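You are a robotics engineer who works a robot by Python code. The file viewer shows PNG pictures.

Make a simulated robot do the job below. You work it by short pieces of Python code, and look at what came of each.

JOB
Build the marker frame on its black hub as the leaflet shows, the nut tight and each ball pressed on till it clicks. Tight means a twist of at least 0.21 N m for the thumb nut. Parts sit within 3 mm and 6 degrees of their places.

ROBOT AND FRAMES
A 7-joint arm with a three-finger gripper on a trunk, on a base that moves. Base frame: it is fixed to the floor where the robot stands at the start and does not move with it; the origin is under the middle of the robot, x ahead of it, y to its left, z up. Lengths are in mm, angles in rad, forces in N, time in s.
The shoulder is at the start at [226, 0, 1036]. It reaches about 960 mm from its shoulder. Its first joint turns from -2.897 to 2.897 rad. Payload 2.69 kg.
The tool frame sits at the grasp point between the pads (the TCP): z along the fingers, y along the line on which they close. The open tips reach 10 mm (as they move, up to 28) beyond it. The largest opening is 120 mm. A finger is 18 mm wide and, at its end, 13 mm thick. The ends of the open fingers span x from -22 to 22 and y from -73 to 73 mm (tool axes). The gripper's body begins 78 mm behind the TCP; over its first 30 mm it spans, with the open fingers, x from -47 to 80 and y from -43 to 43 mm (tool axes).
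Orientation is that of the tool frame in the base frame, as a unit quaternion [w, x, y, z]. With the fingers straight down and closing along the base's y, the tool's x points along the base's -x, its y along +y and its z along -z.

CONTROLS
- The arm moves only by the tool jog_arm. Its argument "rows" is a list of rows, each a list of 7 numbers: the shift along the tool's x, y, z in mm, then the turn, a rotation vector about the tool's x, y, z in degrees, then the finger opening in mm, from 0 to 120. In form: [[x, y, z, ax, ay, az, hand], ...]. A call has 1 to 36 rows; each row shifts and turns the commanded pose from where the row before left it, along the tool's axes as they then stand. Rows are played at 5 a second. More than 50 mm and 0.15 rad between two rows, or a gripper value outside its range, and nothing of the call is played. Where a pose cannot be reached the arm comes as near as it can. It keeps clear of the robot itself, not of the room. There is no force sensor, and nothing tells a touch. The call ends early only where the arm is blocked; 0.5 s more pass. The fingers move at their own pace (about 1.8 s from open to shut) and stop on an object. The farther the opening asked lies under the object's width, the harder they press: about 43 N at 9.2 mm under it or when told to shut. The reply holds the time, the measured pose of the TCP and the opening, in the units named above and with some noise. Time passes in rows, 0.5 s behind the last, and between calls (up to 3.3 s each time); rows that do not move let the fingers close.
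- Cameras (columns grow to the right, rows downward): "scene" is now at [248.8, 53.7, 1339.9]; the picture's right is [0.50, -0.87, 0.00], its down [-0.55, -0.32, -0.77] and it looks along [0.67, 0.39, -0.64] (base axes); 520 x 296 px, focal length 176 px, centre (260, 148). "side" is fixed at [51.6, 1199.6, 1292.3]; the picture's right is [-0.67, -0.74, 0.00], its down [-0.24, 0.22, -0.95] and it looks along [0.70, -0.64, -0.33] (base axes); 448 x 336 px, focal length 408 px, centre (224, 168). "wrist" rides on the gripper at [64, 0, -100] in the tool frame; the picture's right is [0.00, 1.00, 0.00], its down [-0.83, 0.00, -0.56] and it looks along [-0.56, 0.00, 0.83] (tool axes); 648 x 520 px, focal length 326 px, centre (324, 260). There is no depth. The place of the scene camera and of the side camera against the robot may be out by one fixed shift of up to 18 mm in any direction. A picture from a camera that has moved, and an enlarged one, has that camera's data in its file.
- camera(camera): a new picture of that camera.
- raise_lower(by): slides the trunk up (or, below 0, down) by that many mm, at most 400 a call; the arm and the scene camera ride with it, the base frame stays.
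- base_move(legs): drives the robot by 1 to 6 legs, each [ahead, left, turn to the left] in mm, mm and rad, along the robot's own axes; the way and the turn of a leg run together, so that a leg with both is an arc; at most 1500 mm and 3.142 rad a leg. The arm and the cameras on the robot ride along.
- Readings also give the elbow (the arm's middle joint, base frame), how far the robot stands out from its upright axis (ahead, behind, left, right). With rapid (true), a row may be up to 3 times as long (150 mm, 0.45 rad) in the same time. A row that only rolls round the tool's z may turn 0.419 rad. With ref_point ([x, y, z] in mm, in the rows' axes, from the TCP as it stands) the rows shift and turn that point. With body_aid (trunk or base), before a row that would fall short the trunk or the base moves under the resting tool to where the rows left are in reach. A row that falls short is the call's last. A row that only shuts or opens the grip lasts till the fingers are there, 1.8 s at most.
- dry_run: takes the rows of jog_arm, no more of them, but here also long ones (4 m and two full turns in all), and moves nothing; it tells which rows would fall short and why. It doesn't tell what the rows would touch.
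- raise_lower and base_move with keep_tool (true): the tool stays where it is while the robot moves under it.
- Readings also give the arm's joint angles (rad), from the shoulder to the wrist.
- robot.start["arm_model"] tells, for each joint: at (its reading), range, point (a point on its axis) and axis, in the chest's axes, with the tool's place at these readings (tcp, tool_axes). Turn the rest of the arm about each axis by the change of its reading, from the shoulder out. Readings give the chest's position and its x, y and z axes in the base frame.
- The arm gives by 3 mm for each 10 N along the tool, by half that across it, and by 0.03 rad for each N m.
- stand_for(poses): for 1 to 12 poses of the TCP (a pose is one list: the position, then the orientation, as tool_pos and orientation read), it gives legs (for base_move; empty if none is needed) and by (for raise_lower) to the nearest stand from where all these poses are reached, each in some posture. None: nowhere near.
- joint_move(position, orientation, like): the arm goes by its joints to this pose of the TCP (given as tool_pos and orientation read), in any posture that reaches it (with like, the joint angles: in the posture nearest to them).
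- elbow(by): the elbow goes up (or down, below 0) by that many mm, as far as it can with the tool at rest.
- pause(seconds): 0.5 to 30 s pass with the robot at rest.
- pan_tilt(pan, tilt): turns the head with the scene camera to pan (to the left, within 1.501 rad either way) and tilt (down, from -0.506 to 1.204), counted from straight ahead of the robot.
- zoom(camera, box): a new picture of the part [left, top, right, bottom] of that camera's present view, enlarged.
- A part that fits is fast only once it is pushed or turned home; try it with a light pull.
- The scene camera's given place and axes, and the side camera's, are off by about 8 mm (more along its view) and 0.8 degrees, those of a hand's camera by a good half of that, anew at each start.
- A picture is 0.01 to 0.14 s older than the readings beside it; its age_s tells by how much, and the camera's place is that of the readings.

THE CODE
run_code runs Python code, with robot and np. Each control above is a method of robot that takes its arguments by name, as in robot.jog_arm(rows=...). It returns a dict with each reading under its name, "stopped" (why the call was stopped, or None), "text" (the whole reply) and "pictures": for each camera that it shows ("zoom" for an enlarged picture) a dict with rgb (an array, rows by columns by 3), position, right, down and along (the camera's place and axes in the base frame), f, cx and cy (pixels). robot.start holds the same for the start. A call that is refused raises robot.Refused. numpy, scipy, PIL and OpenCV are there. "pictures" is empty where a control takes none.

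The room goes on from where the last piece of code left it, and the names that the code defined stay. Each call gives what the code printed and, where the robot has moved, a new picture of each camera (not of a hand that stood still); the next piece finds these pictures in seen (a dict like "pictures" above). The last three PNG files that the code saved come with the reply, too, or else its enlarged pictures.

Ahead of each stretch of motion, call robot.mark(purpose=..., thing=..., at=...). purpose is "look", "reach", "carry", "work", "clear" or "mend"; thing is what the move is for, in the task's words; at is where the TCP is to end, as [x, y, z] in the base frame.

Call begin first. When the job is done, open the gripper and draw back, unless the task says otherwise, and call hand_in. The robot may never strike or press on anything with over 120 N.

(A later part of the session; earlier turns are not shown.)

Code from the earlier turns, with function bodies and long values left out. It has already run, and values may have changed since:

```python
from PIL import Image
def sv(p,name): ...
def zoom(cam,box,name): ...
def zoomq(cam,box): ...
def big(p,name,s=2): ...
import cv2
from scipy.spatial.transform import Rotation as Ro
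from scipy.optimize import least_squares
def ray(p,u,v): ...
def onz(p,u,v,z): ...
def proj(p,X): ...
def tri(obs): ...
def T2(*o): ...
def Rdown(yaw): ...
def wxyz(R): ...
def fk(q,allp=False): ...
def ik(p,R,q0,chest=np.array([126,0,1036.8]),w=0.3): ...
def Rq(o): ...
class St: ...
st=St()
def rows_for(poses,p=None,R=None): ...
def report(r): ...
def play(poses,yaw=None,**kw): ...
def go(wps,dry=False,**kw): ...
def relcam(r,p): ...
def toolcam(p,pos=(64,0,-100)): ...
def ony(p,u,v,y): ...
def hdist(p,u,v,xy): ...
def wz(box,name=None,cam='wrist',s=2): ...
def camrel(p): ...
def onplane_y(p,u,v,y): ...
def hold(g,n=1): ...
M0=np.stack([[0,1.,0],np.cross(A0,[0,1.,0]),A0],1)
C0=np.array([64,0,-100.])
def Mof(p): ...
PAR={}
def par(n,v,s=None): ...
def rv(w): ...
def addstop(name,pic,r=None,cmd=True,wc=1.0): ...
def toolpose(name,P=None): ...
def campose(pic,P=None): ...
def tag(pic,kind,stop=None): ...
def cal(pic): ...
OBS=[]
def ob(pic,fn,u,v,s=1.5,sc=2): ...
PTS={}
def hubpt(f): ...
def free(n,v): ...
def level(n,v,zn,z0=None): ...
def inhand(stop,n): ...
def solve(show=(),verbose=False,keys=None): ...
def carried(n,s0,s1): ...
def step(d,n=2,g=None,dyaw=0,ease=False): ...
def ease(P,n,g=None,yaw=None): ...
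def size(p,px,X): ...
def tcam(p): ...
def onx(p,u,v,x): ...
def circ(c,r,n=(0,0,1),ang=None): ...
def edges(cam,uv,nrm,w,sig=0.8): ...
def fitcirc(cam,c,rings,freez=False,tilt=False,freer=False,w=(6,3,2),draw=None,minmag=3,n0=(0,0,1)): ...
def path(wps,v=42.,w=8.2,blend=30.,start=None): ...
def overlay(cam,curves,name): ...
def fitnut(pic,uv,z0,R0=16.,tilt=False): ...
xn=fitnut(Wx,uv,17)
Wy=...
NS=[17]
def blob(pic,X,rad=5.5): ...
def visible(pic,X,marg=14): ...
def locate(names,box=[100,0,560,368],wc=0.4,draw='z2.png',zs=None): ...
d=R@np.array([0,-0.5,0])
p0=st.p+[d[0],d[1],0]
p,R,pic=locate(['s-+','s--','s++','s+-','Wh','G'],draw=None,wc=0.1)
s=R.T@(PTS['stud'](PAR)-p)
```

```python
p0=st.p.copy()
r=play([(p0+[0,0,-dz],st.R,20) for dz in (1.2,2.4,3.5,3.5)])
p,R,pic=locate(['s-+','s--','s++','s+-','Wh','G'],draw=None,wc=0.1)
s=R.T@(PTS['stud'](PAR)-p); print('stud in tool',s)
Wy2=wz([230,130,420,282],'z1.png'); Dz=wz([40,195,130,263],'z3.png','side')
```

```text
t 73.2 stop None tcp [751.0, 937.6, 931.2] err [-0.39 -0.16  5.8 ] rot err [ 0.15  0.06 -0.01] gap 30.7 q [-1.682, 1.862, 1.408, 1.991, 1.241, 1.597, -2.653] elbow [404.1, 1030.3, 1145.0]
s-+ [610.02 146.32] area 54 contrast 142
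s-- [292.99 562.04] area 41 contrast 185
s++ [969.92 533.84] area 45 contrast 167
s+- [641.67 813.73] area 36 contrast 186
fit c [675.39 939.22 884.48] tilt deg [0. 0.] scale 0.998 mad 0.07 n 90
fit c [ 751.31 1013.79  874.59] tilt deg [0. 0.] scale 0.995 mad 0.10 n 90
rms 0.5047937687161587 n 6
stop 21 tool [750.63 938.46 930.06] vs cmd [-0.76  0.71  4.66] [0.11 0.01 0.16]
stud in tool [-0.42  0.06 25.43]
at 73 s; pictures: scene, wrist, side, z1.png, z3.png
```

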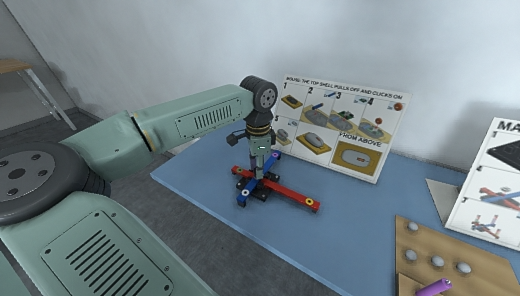

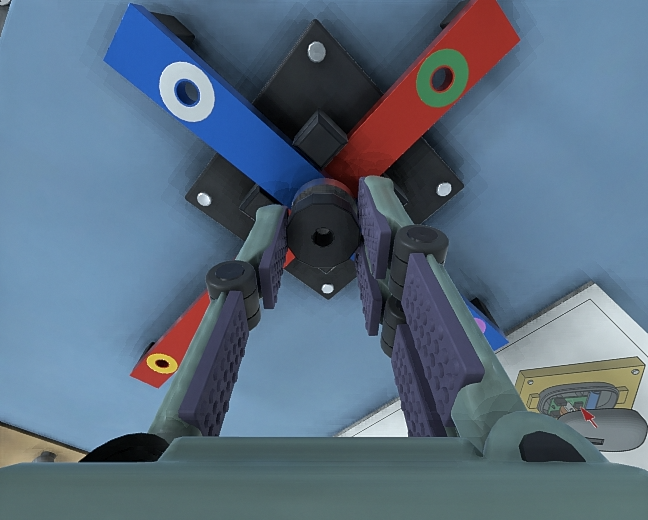

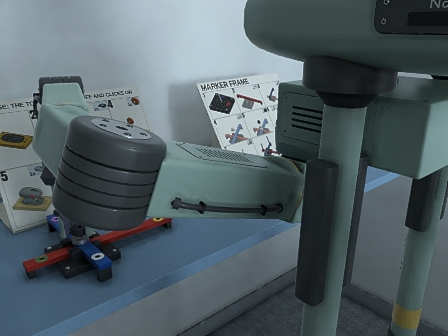

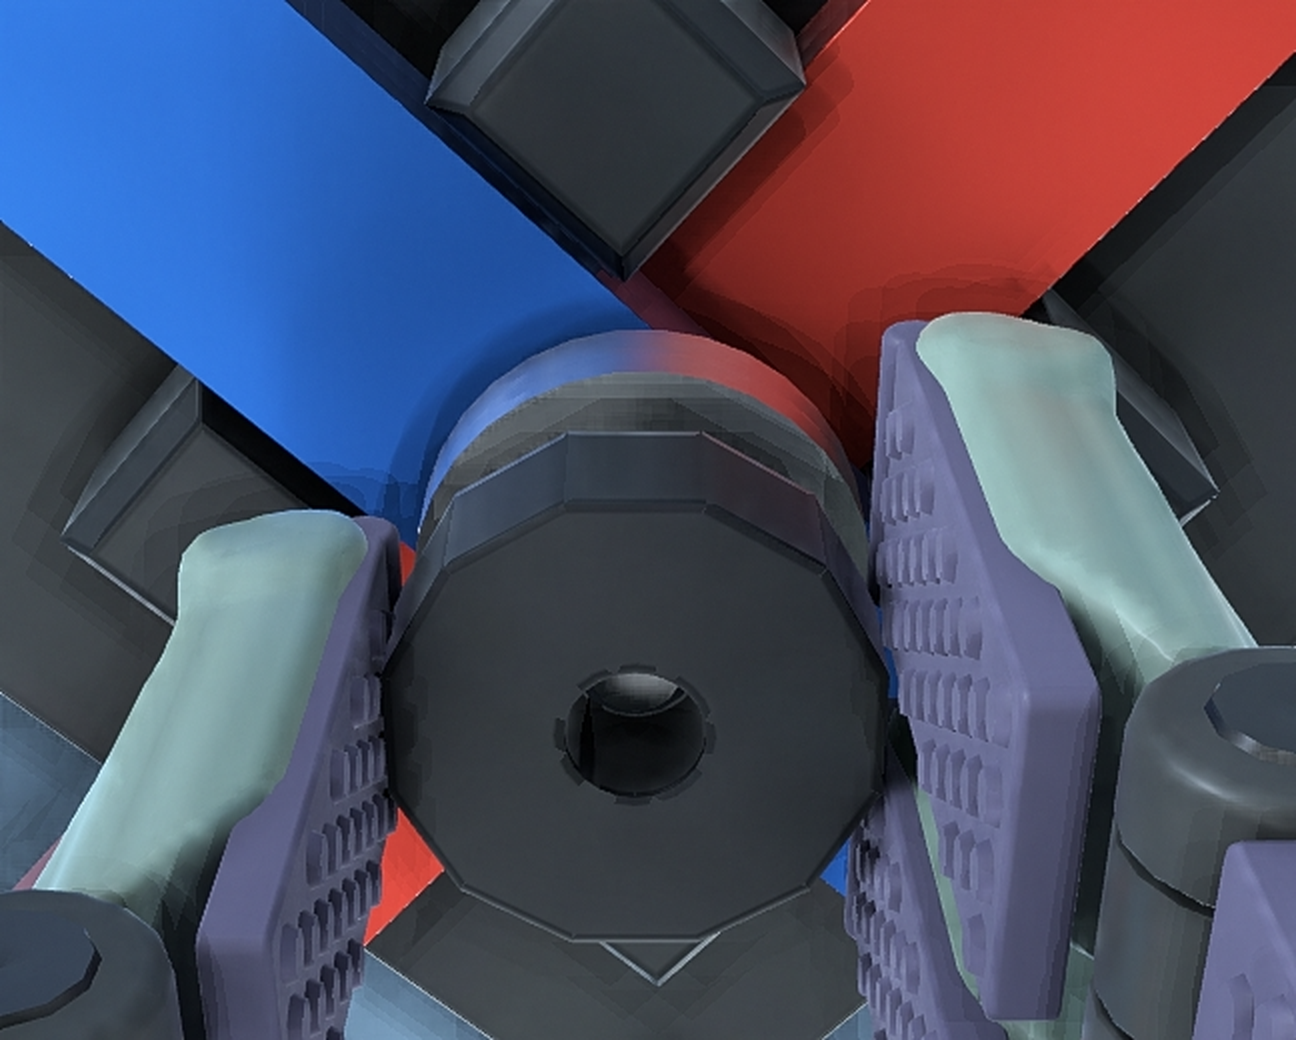

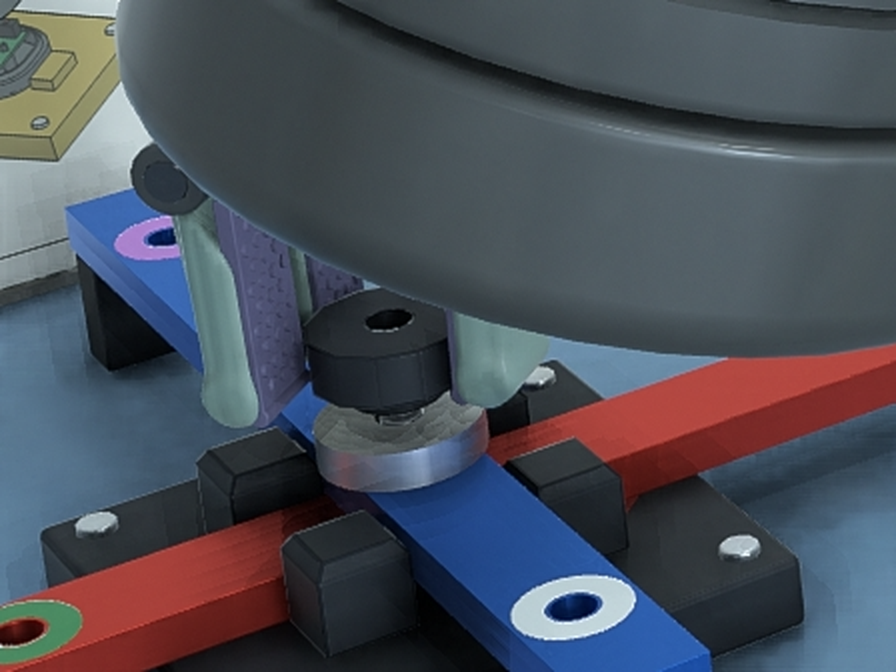

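```python
def roll(dyaw,g=None,mx=23.):
    g=st.g if g is None else g
    n=int(np.ceil(abs(dyaw)/mx))+1; wts=np.ones(n); wts[0]=wts[-1]=0.5; c=np.cumsum(wts)/wts.sum()
    return [(st.p.copy(),Rdown(st.yaw+dyaw*a),g) for a in c],st.yaw+dyaw
def rows_for(poses,p=None,R=None):
    p=st.p.copy() if p is None else p; R=st.R if R is None else R; rows=[]
    for P,Rn,g in poses:
        d=R.inv().apply(np.asarray(P)-p); w=(R.inv()*Rn).as_rotvec(degrees=True)
        rows.append([float(np.round(a,7))+0.0 for a in (*d,*w,g)]); p=np.asarray(P,float);R=Rn
    return rows
poses,yw=roll(-300); print(np.array(rows_for(poses))[:2])
r=play(poses,yw); print(r['text'].split('\n')[6])
p,R,pic=locate(['s-+','s--','Wh'],wc=0.1,draw='z2.png')
s=R.T@(PTS['stud'](PAR)-p); print('stud in tool',s)
Wy2=wz([230,130,420,282],'z1.png'); Dz=wz([40,195,130,263],'z3.png','side')
```

```text
[[ 0.    0.    0.    0.    0.   10.71 20.  ]
 [ 0.    0.    0.    0.    0.   21.43 20.  ]]
t 76.7 stop None tcp [752.4, 938.7, 929.3] err [1.01 0.94 3.9 ] rot err [-0.02  0.23  0.05] gap 30.7 q [-1.656, 1.737, 1.328, 1.988, 1.316, 1.721, 2.548] elbow [411.0, 1038.8, 1100.8]
joints allow a turn about the tool's z of: [0.349, -2.094]
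s-+ [951.59 356.43] area 49 contrast 124
s-- [407.62 222.39] area 50 contrast 202
fit c [676.2  938.99 884.48] tilt deg [0. 0.] scale 0.996 mad 0.10 n 65
rms 0.1508317161043266 n 3
stop 22 tool [750.77 938.08 928.88] vs cmd [-0.62  0.32  3.48] [0.01 0.13 0.19]
stud in tool [-0.27  0.11 24.26]
at 77 s; pictures: scene, wrist, side, z2.png, z1.png, z3.png
```

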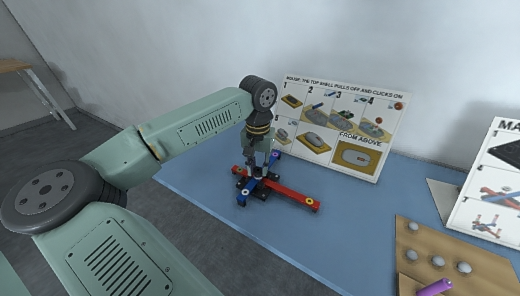

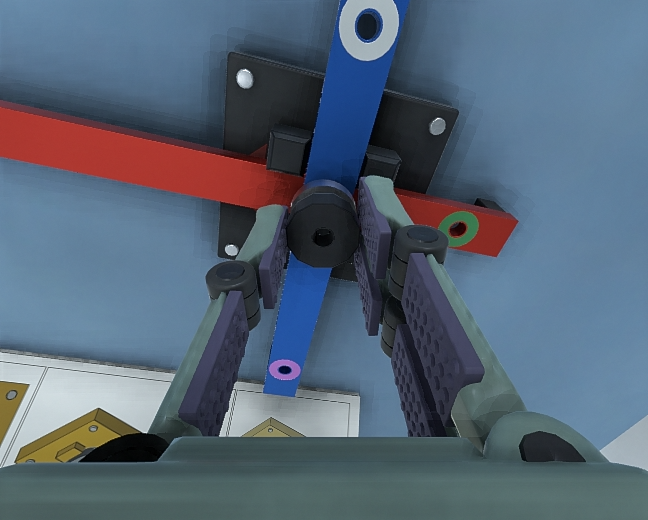

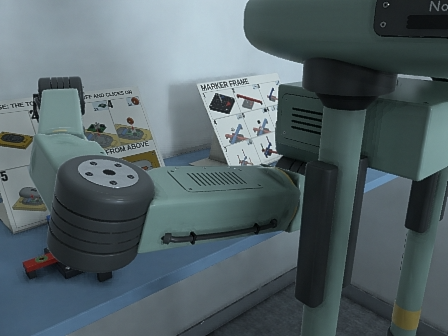

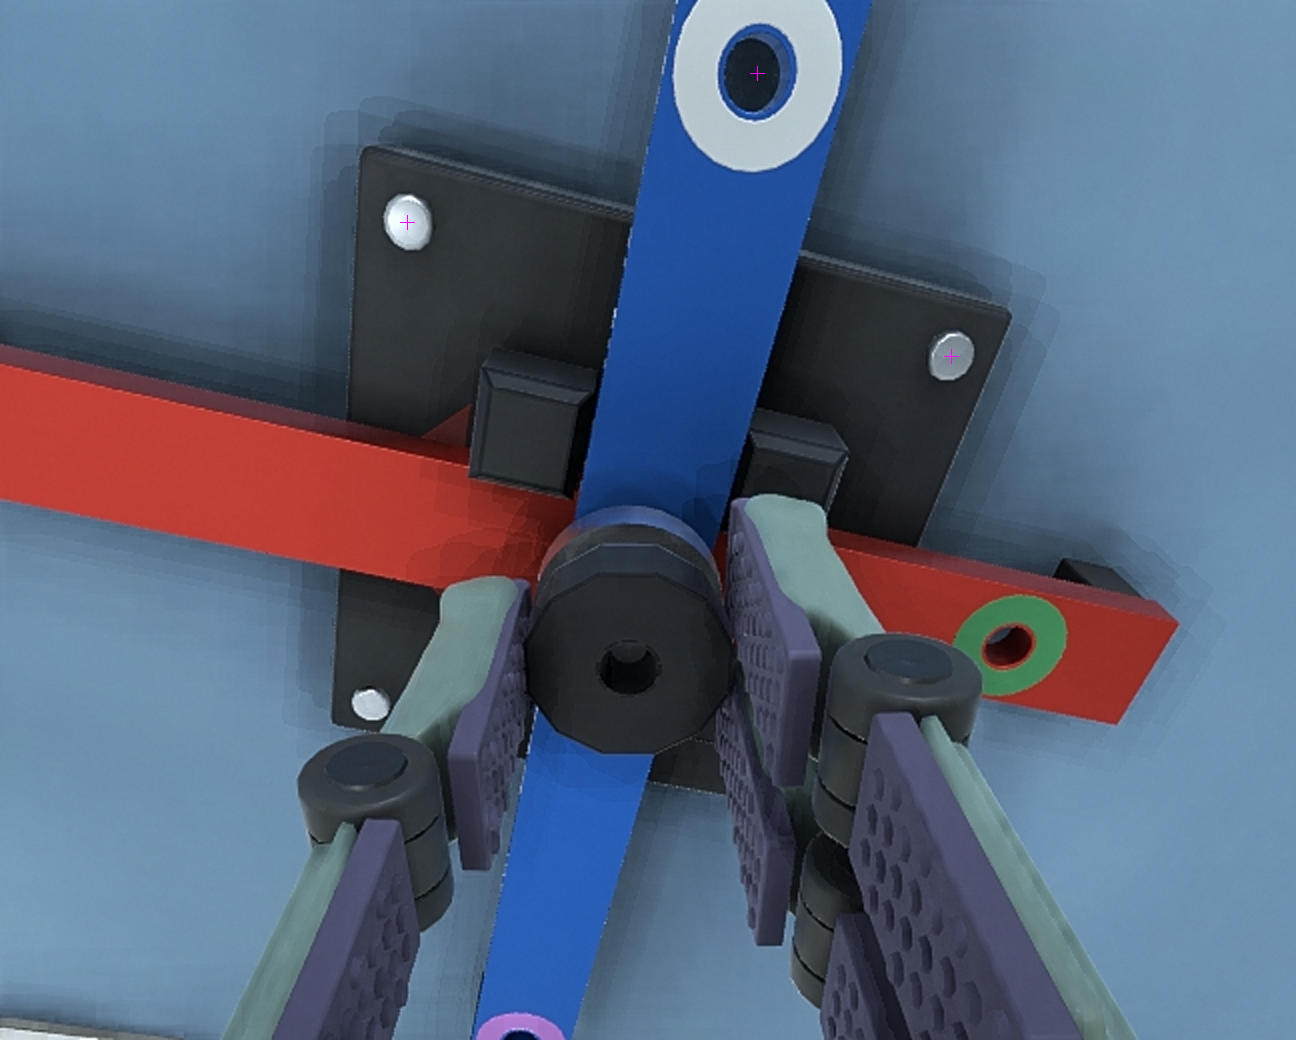

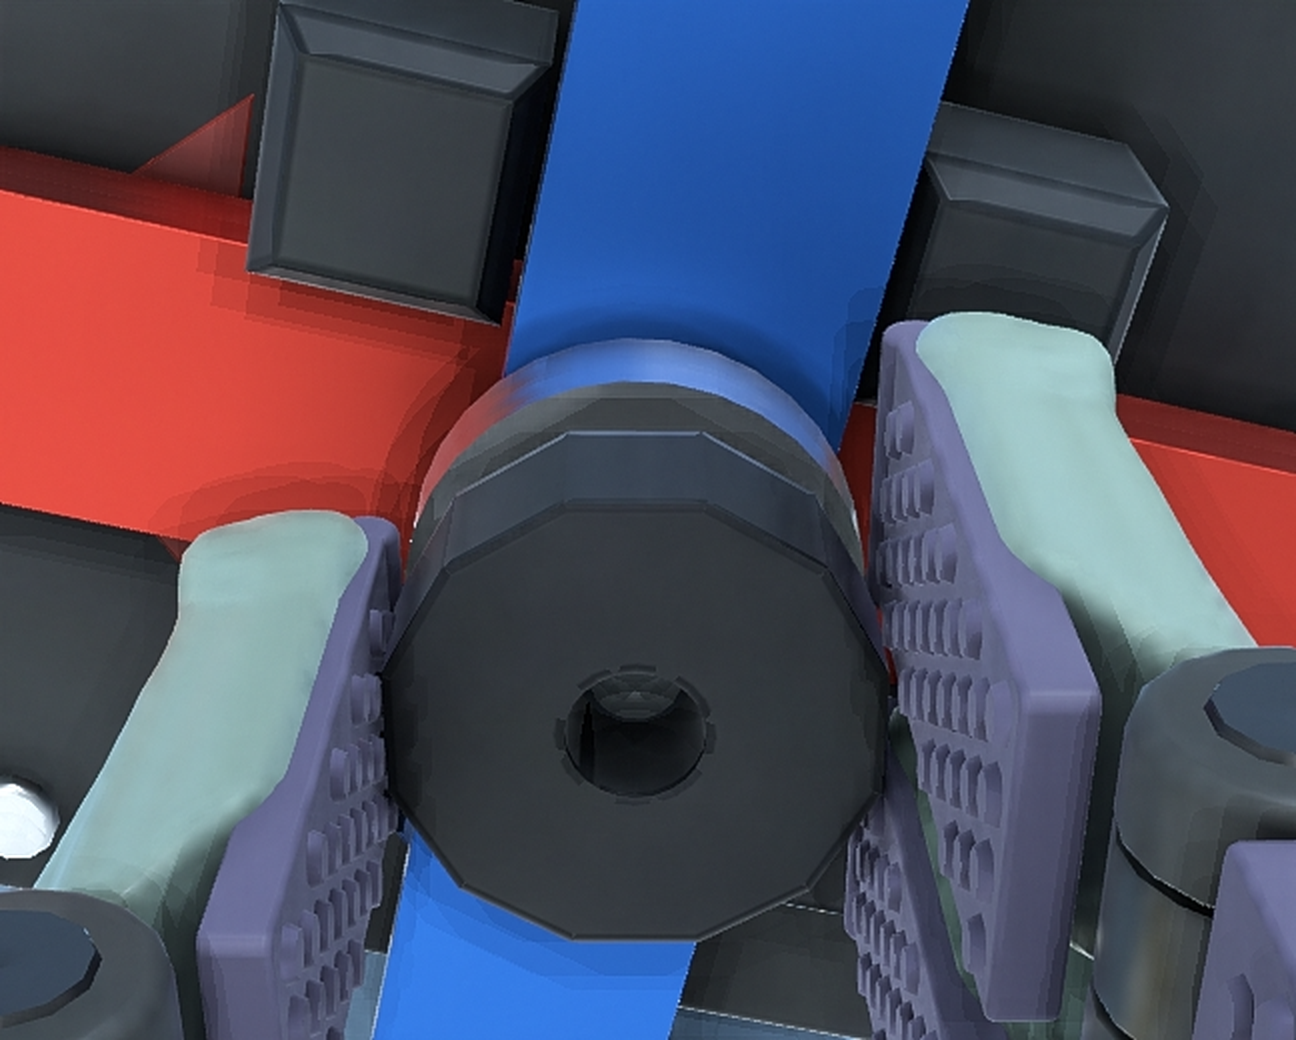

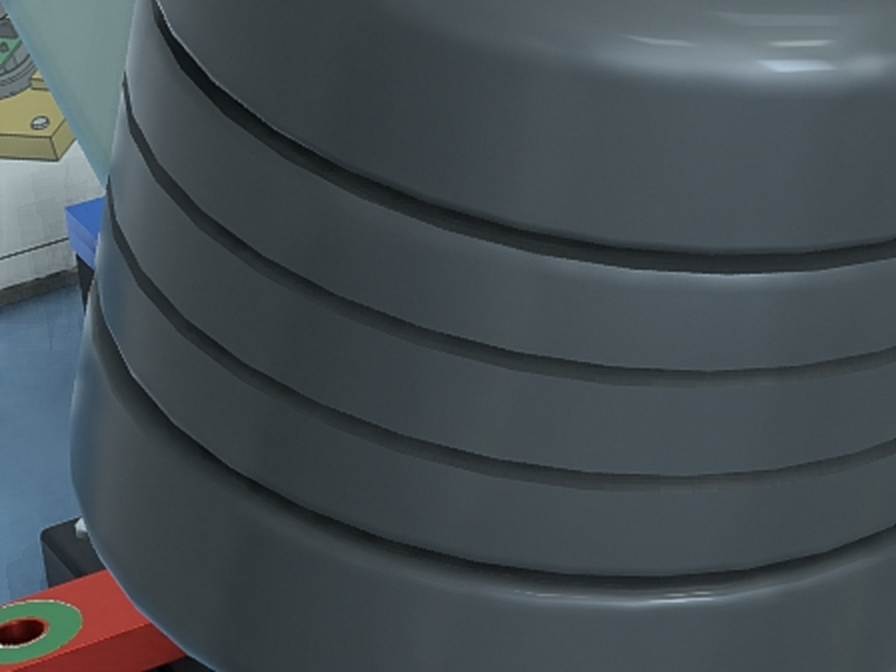

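```python
def stroke(back,fwd,gclose=24,gopen=39):
    y0=st.yaw; P=st.p.copy(); poses=[(P,st.R,gopen)]
    def seq(y,dy,g,mx=23.):
        n=int(np.ceil(abs(dy)/mx))+1; wts=np.ones(n); wts[0]=wts[-1]=0.5; c=np.cumsum(wts)/wts.sum()
        return [(P,Rdown(y+dy*a),g) for a in c]
    poses+=seq(y0,back,gopen); poses+=[(P,Rdown(y0+back),gopen),(P,Rdown(y0+back),gclose)]
    if fwd: poses+=seq(y0+back,-fwd,gclose)
    return poses,y0+back-fwd
poses,yw=stroke(300,300); t=robot.dry_run(rows=rows_for(poses))['text']; print(len(poses),t)
if 'every row' in t:
    r=play(poses,yw); print(r['text'].split('\n')[6])
    p,R,pic=locate(['s-+','s--','Wh'],wc=0.1,draw=None)
    s=R.T@(PTS['stud'](PAR)-p); print('stud in tool',s)
    Wy2=wz([230,130,420,282],'z1.png')
```

```text
33 every row is in reach
t 84.6 stop None tcp [752.5, 939.4, 927.3] err [1.11 1.64 1.9 ] rot err [ 0.24 -0.09 -0.18] gap 30.7 q [-1.653, 1.716, 1.323, 1.995, 1.337, 1.735, 2.545] elbow [409.9, 1041.0, 1092.9]
joints allow a turn about the tool's z of: [0.349, -2.269]
s-+ [955.61 353.09] area 49 contrast 118
s-- [399.84 218.54] area 50 contrast 189
fit c [675.17 939.67 884.48] tilt deg [0. 0.] scale 1.000 mad 0.10 n 61
rms 0.2694253616701032 n 3
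stop 23 tool [751.36 938.29 926.22] vs cmd [-0.03  0.53  0.82] [ 0.21 -0.08 -0.03]
stud in tool [ 0.45 -0.03 21.59]
at 85 s; pictures: scene, wrist, side, z1.png
```

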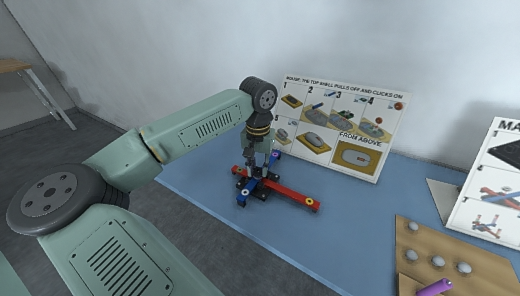

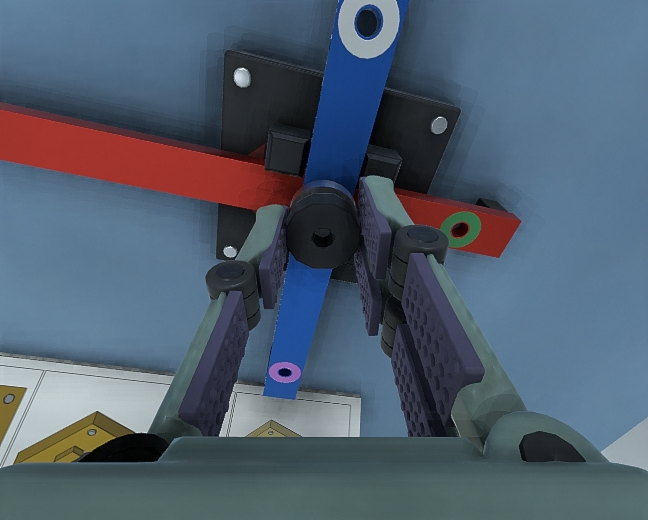

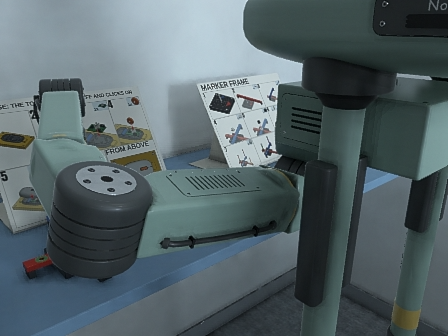

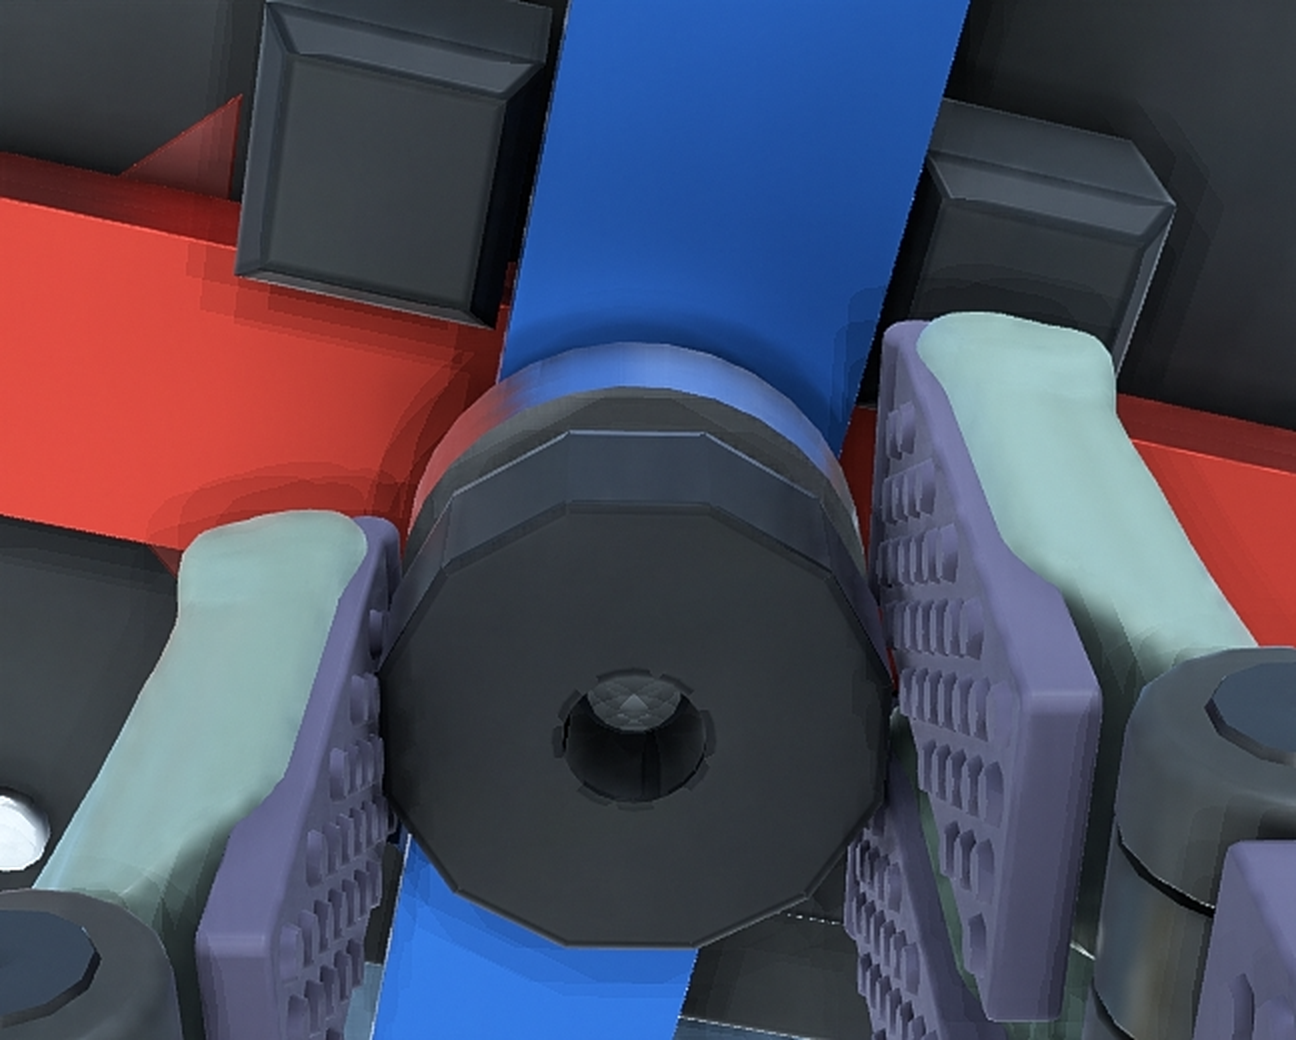

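```python
def autonut(pic,x0,draw=None):
    cam=tcam(pic); x=np.array(x0,float)
    def model(x):
        V=circ(x[:3],16.,(0,0,1),x[3]+30*np.arange(13)); pts=[];tan=[]
        for i in range(12):
            m=(V[i]+V[i+1])/2-x[:3]
            if abs(m[1])>14.5: continue
            for a in np.linspace(.15,.85,8):
                off=[0,0,11.0] if m[0]>5 else [0,0,0]
                if -0.1<m[0]<=5: continue
                pts.append(V[i]+(V[i+1]-V[i])*a+off); tan.append((V[i+1]-V[i])*.01)
        pts=np.array(pts); uv=proj(cam,pts); t=proj(cam,pts+np.array(tan))-uv; t/=np.linalg.norm(t,axis=1)[:,None]
        return uv,np.stack([t[:,1],-t[:,0]],1)
    for w in (6,3,2):
        uv,nr=model(x); e,m=edges(cam,uv,nr,w)
        s=least_squares(lambda y:((model(y)[0]-e)*nr).sum(1),x,loss='cauchy',f_scale=.5); x=s.x
    print('nut',x,'mad %.2f'%np.median(np.abs(s.fun)))
    return x
a=autonut(Wy,[-.3,0,17,-15]); b=autonut(Wy2,[.3,0,15.5,-14])
print('stud depth in nut',16-(s[2]-(b[2]-(a[2]-16.5))))
```

```text
nut [ -1.2    0.14  18.24 -14.92] mad 0.28
nut [  0.25   0.02  15.19 -13.92] mad 0.26
stud depth in nut 7.858844070274893
at 85 s; pictures: none, as the robot has not moved
```

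```python
def nutdepth(pic,s,v0=942):
    g=np.asarray(pic['rgb'],float)[:,295:340].mean(1); lo=int(v0/2)-10; gr=np.linalg.norm(g[lo+1:lo+21]-g[lo:lo+20],axis=1); i=np.argmax(gr); ww=gr[max(i-1,0):i+2]; v=lo+1+(np.arange(max(i-1,0),i+2)[:len(ww)]@ww)/ww.sum()
    z=onx(tcam(pic),317,v,s[0]-15.45)[2]-0.6
    print('far edge v %.1f nut top z %.2f stud depth %.2f gap to washer %.2f'%(2*v,z,16-(s[2]-z),12-(16-(s[2]-z))))
nutdepth(Wy,[-.34,0,25.43]); nutdepth(Wy2,s)
```

```text
far edge v 940.2 nut top z 16.29 stud depth 6.86 gap to washer 5.14
far edge v 947.9 nut top z 14.30 stud depth 8.71 gap to washer 3.29
at 85 s; pictures: none, as the robot has not moved
```

```python
def dostroke(back,fwd,gclose=24,show='z1.png'):
    poses,yw=stroke(back,fwd,gclose); t=robot.dry_run(rows=rows_for(poses))['text']
    assert 'every row' in t,t
    r=play(poses,yw)
    p,R,pic=locate(['s-+','s--','Wh'],wc=0.1,draw=None)
    s=R.T@(PTS['stud'](PAR)-p); print('stud in tool',s)
    w=wz([230,130,420,282],show); nutdepth(w,s); return w,s
Wy3,s=dostroke(300,300)
```

```text
t 92.8 stop None tcp [752.3, 939.3, 927.0] err [0.91 1.54 1.6 ] rot err [ 0.01 -0.11 -0.18] gap 31.3 q [-1.648, 1.689, 1.311, 1.998, 1.354, 1.752, 2.539] elbow [411.5, 1044.8, 1087.5]
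s-+ [957.68 354.79] area 50 contrast 128
s-- [401.42 218.64] area 51 contrast 201
fit c [675.12 939.79 884.48] tilt deg [0. 0.] scale 1.000 mad 0.09 n 61
rms 0.3385646822660512 n 3
stop 24 tool [751.23 938.18 925.96] vs cmd [-0.16  0.43  0.56] [ 0.07 -0.16  0.02]
stud in tool [ 0.32  0.1  21.33]
far edge v 942.1 nut top z 15.14 stud depth 9.81 gap to washer 2.19
at 93 s; pictures: scene, wrist, side, z1.png
```

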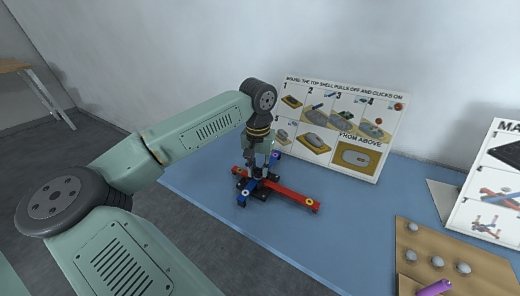

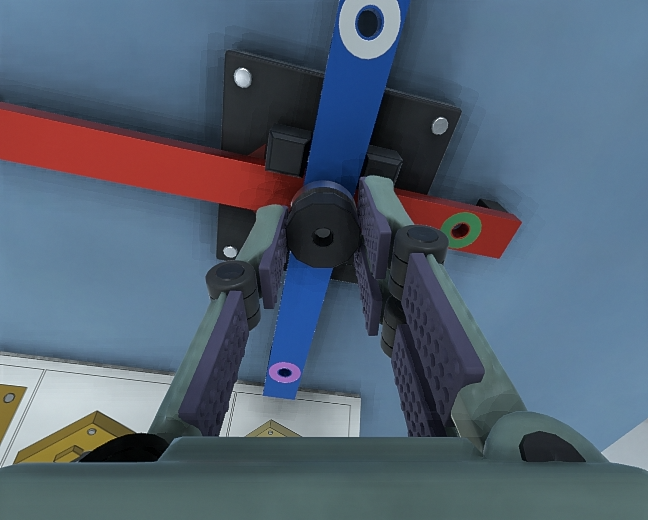

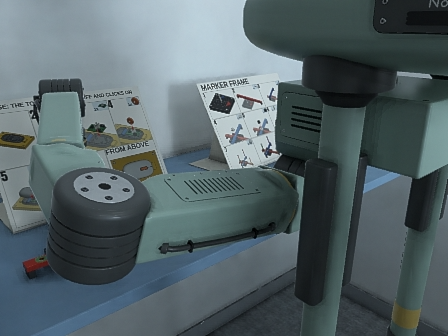

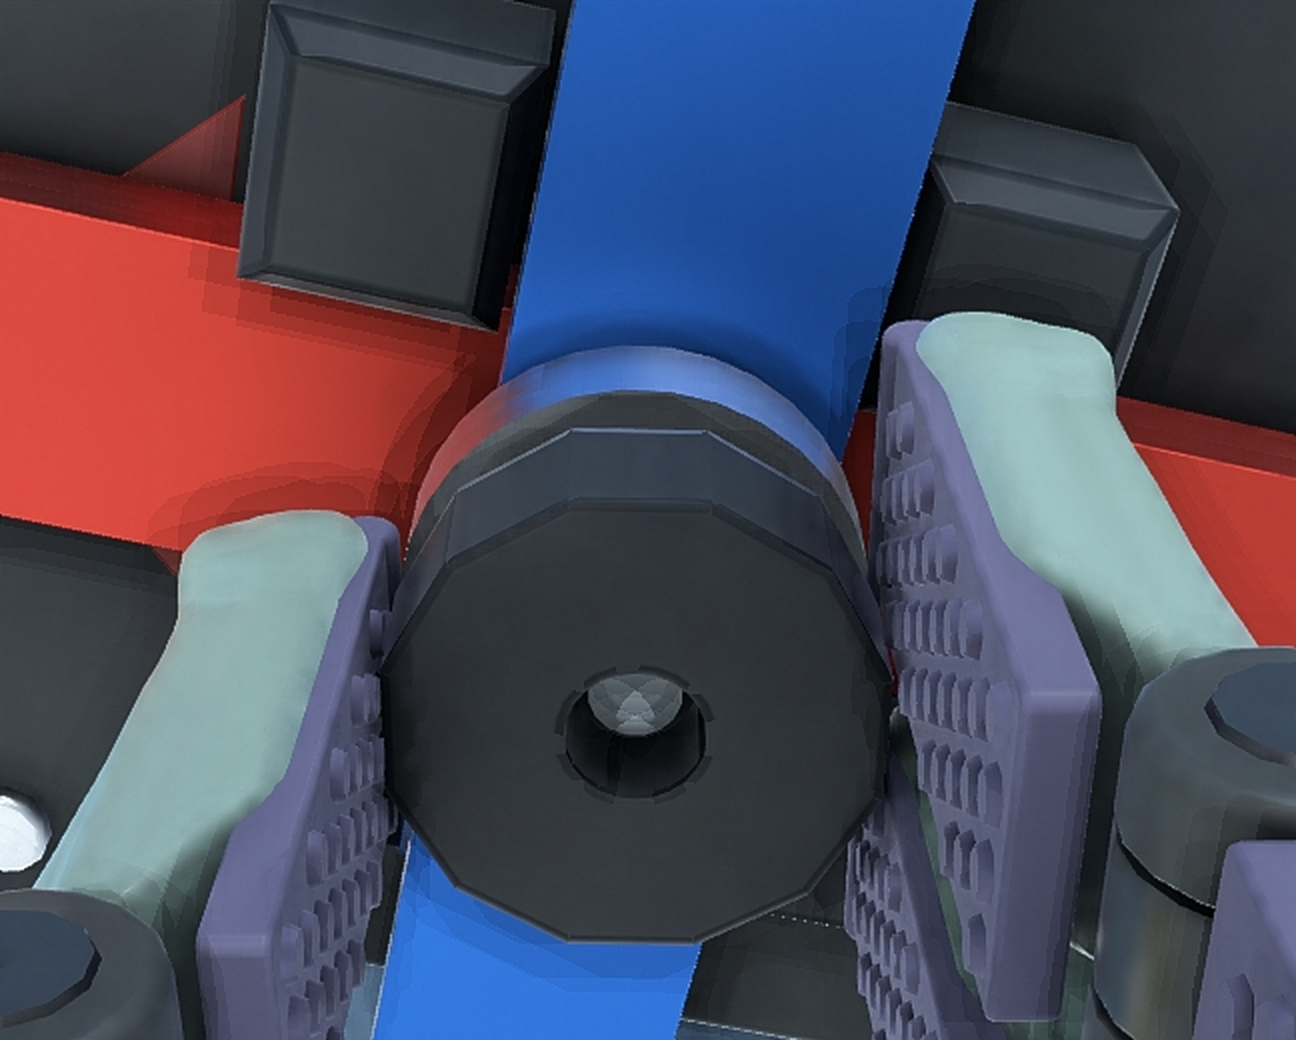

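```python
Wy4,s=dostroke(300,300)
Cz=wz([235,150,290,195],'z2.png','scene')
```

```text
t 101.3 stop None tcp [752.5, 939.9, 925.4] err [1.11 2.14 0.  ] rot err [ 0.1   0.13 -0.18] gap 30.7 q [-1.653, 1.724, 1.328, 1.993, 1.33, 1.728, 2.548] elbow [413.1, 1041.3, 1099.4]
s-+ [954.79 358.03] area 49 contrast 113
s-- [400.69 224.75] area 50 contrast 190
fit c [675.26 939.97 884.48] tilt deg [0. 0.] scale 0.996 mad 0.10 n 63
rms 0.11707896448995471 n 3
stop 25 tool [750.81 938.27 925.85] vs cmd [-0.58  0.52  0.45] [ 0.05  0.14 -0.07]
stud in tool [-0.18 -0.09 21.22]
far edge v 938.2 nut top z 16.30 stud depth 11.08 gap to washer 0.92
at 101 s; pictures: scene, wrist, side, z1.png, z2.png
```

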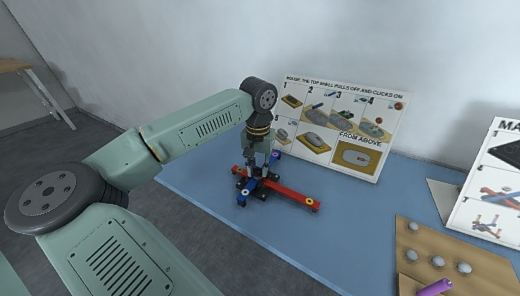

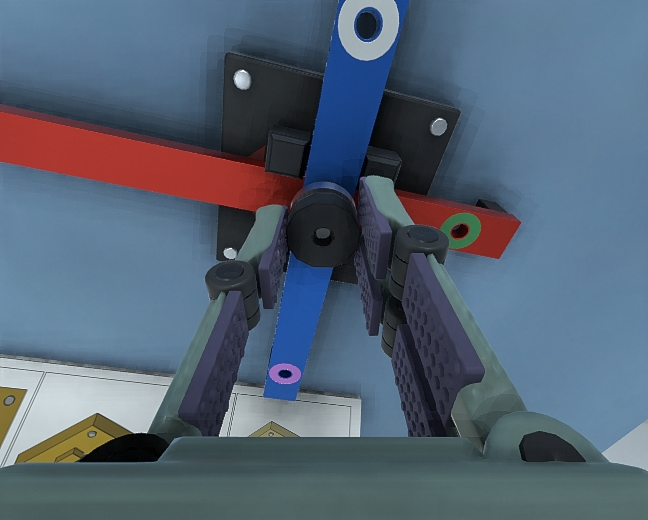

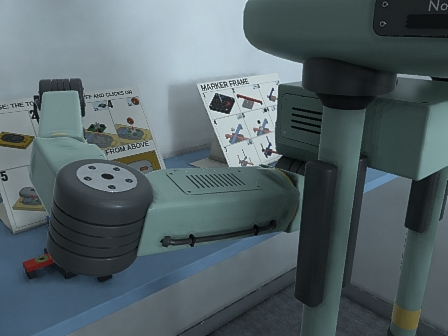

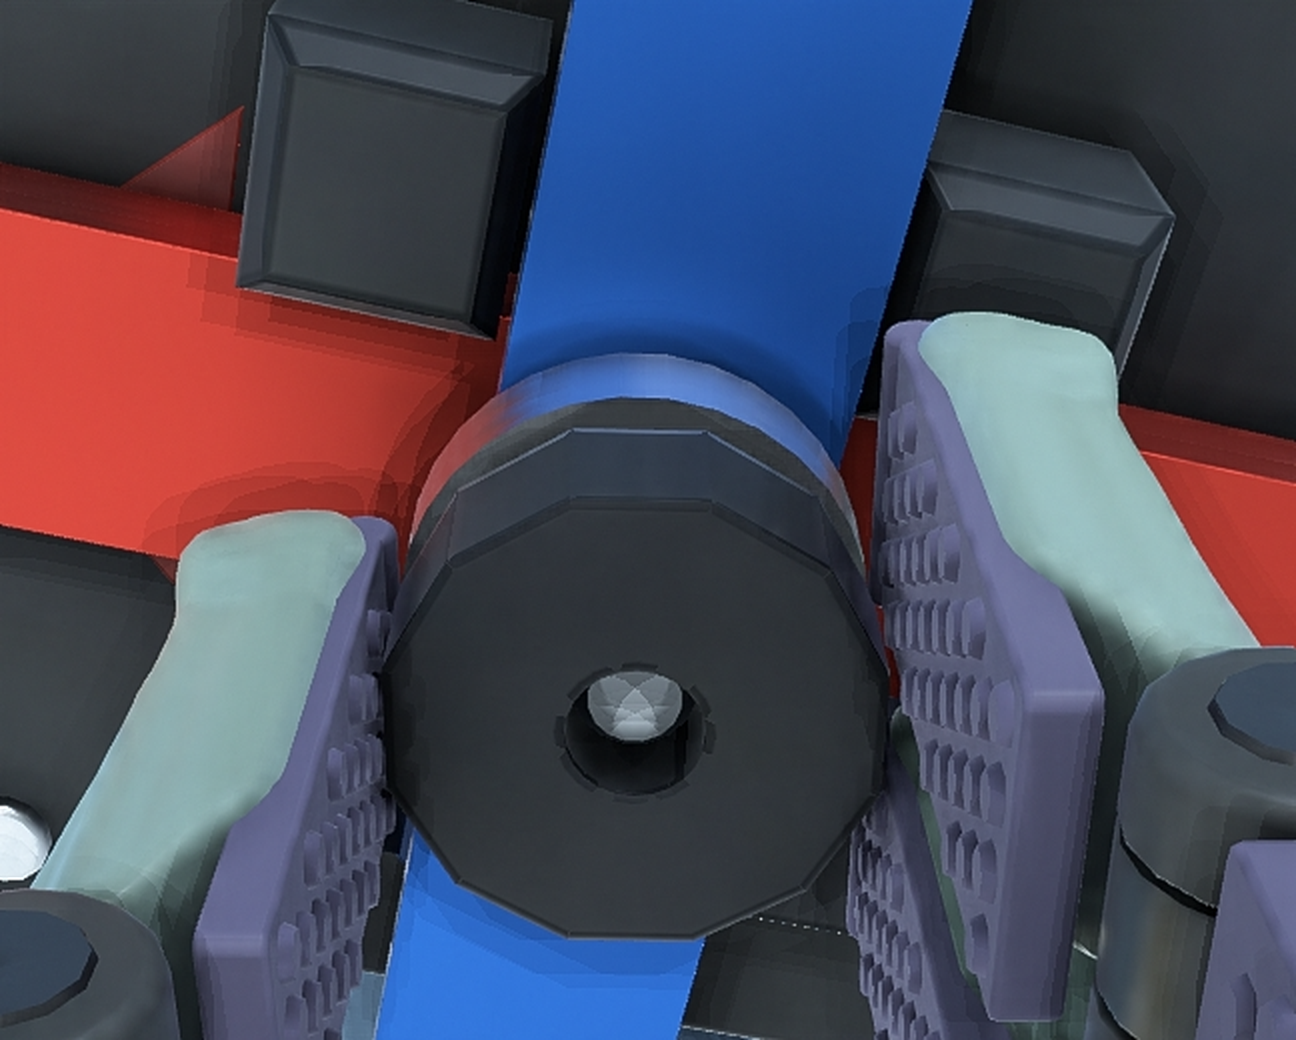

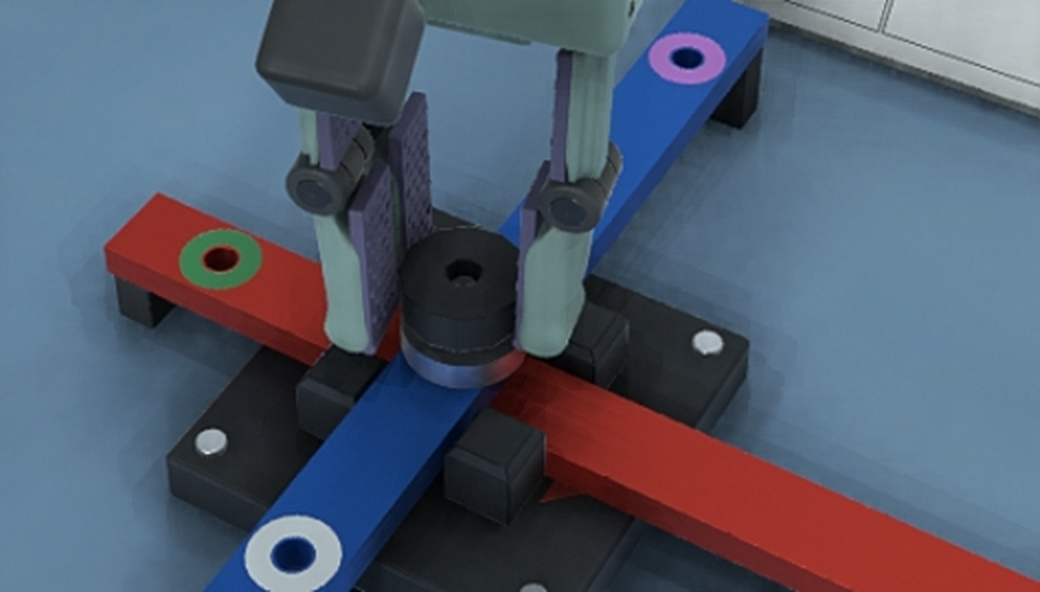

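```python
MASK=np.zeros((520,648),np.uint8)
for poly in ([(255,203),(295,203),(300,300),(245,437),(148,437),(205,262)],[(352,175),(395,175),(450,225),(510,410),(540,437),(400,437),(352,330)],[(0,430),(648,430),(648,520),(0,520)]): cv2.fillPoly(MASK,[np.array(poly,np.int32)],1)
def vis(extra=None,box=[100,0,560,368],names=('s++','s+-','s-+','s--','Wh','G','Y','Pu')):
    m=MASK.copy()
    if extra: extra(m)
    R=st.R.as_matrix(); d=PAR['wrist']; M=R@M0@rv(d[3:]); cam=dict(position=st.p+R@(C0+d[:3]),right=M[:,0],down=M[:,1],along=M[:,2],f=326.4,cx=324,cy=260); out=[]
    for n in names:
        X=PTS[n](PAR)
        if (X-cam['position'])@cam['along']<20: continue
        uv=proj(cam,circ(X,6 if n[0]=='s' else 11.5,ang=np.arange(0,360,20))).astype(int)
        ok=(uv[:,0]>box[0])&(uv[:,0]<box[2]-1)&(uv[:,1]>box[1])&(uv[:,1]<box[3]-1)
        ok[ok]=m[uv[ok,1],uv[ok,0]]==0
        if ok.mean()>(0.99 if n[0]=='s' else 0.75): out.append(n)
    return out
nutmask=lambda m: cv2.circle(m,(323,226),46,1,-1)
def look_nut():
    names=vis(nutmask); print(names)
    p,R,pic=locate(names,wc=0.1,draw=None); s=R.T@(PTS['stud'](PAR)-p); print('stud in tool',s)
    w=wz([230,130,420,282],'z1.png'); nutdepth(w,s); autonut(w,[0,0,16.5,-14.5]); return w
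poses,yw=stroke(300,210,26); t=robot.dry_run(rows=rows_for(poses))['text']; assert 'every row' in t,t
r=play(poses,yw); w=look_nut()
```

```text
t 108.6 stop None tcp [751.4, 938.1, 927.7] err [0.01 0.34 2.3 ] rot err [ 0.16  0.02 -0.23] gap 31.3 q [-1.656, 1.728, 1.333, 1.995, 1.332, 1.721, 0.979] elbow [410.3, 1041.0, 1101.6]
['s+-', 's--']
s+- [401.53 217.05] area 53 contrast 151
s-- [956.56 350.48] area 45 contrast 154
rms 0.3140938178352635 n 2
stop 26 tool [750.9  938.77 926.74] vs cmd [-0.49  1.02  1.34] [ 0.22  0.03 -0.09]
stud in tool [ 0.61  0.06 22.11]
far edge v 951.9 nut top z 13.62 stud depth 7.51 gap to washer 4.49
nut [  1.45  -0.    14.83 -14.59] mad 0.60
at 109 s; pictures: scene, wrist, side, z1.png
```

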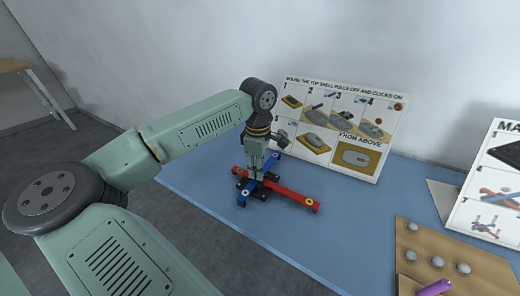

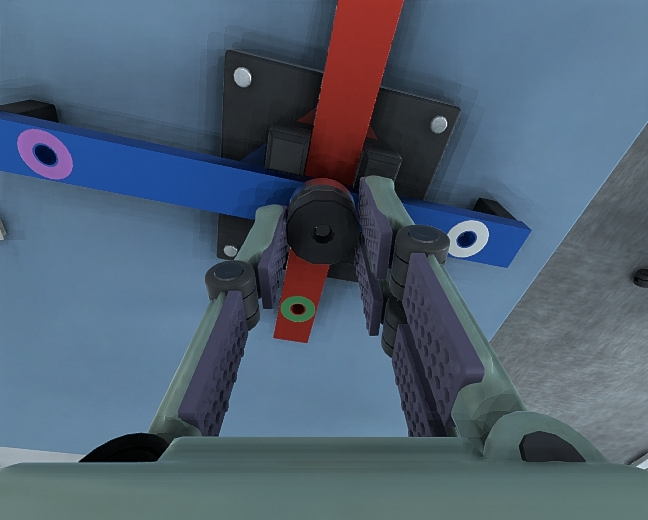

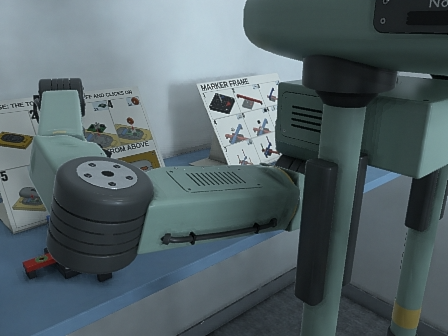

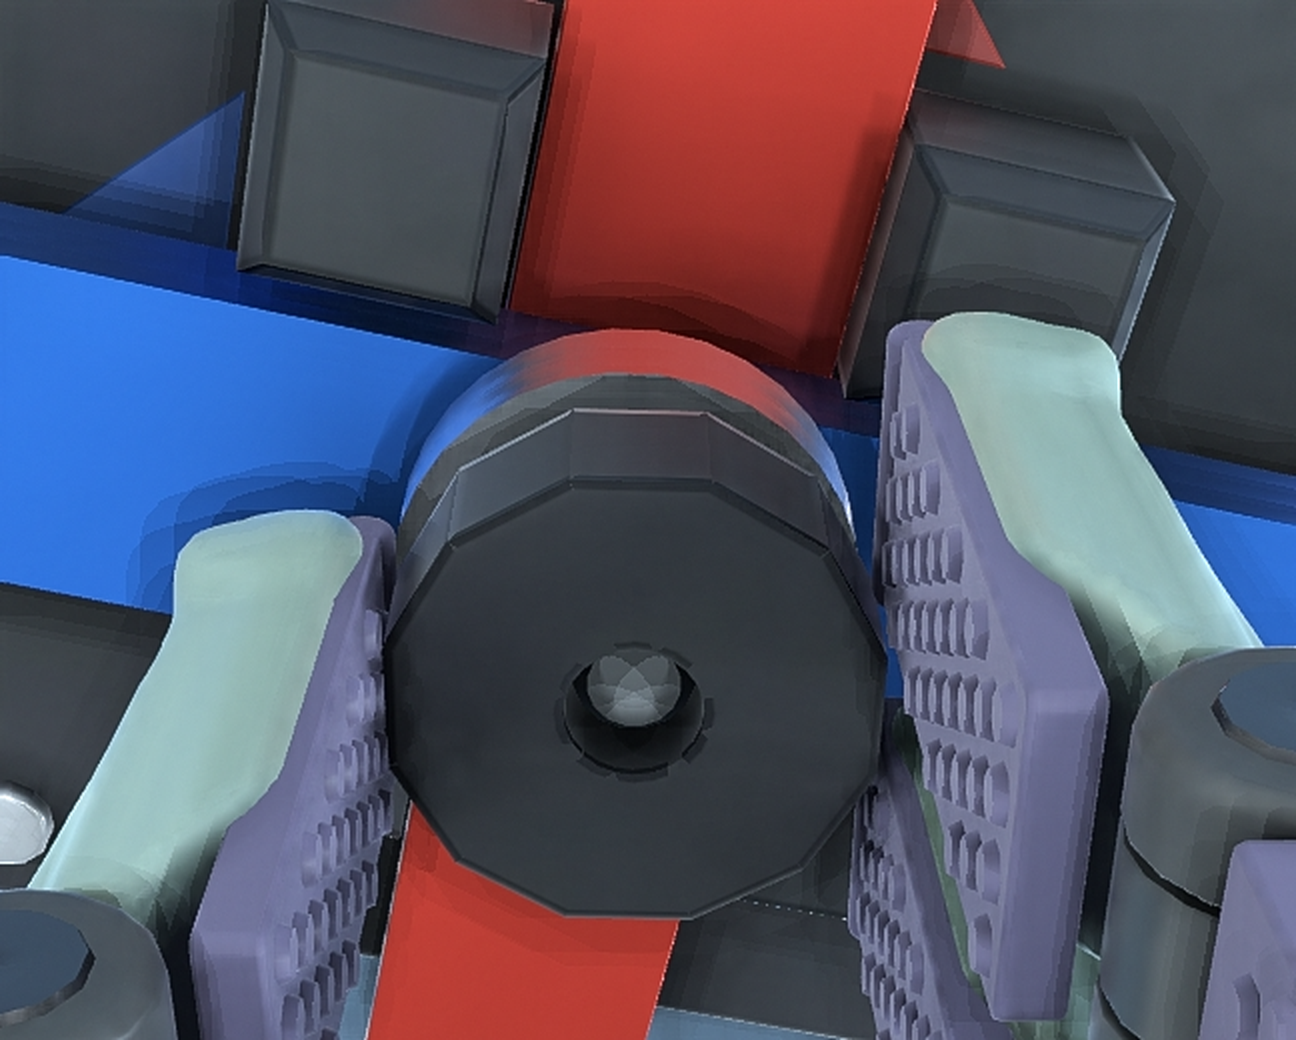

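```python
nutdepth(w,[0.61,0.06,22.11],918)
def look_nut(v0=920):
    names=vis(nutmask); print(names)
    p,R,pic=locate(names,wc=0.05,draw=None); s=R.T@(PTS['stud'](PAR)-p); print('stud in tool',s)
    w=wz([230,130,420,282],'z1.png'); nutdepth(w,s,v0); return w
poses,yw=roll(-45,mx=15); r=play(poses,yw); w=look_nut()
```

```text
far edge v 916.3 nut top z 17.68 stud depth 11.57 gap to washer 0.43
t 109.7 stop None tcp [751.7, 937.8, 927.6] err [0.31 0.04 2.2 ] rot err [ 0.52 -0.24  0.49] gap 31.3 q [-1.655, 1.712, 1.328, 2.002, 1.347, 1.728, 1.745] elbow [408.8, 1042.0, 1098.4]
['s+-', 's--', 'Wh', 'Pu']
s+- [275.14 472.64] area 46 contrast 162
s-- [725.81 150.52] area 53 contrast 154
fit c [674.76 939.1  884.48] tilt deg [0. 0.] scale 1.002 mad 0.10 n 90
fit c [875.36 937.63 884.48] tilt deg [0. 0.] scale 1.005 mad 0.11 n 90
rms 0.31466771075212 n 4
stop 27 tool [751.15 938.33 926.71] vs cmd [-0.24  0.57  1.31] [ 0.48 -0.22  0.65]
stud in tool [ 0.37  0.08 22.08]
far edge v 919.4 nut top z 17.67 stud depth 11.59 gap to washer 0.41
at 110 s; pictures: scene, wrist, side, z1.png
```

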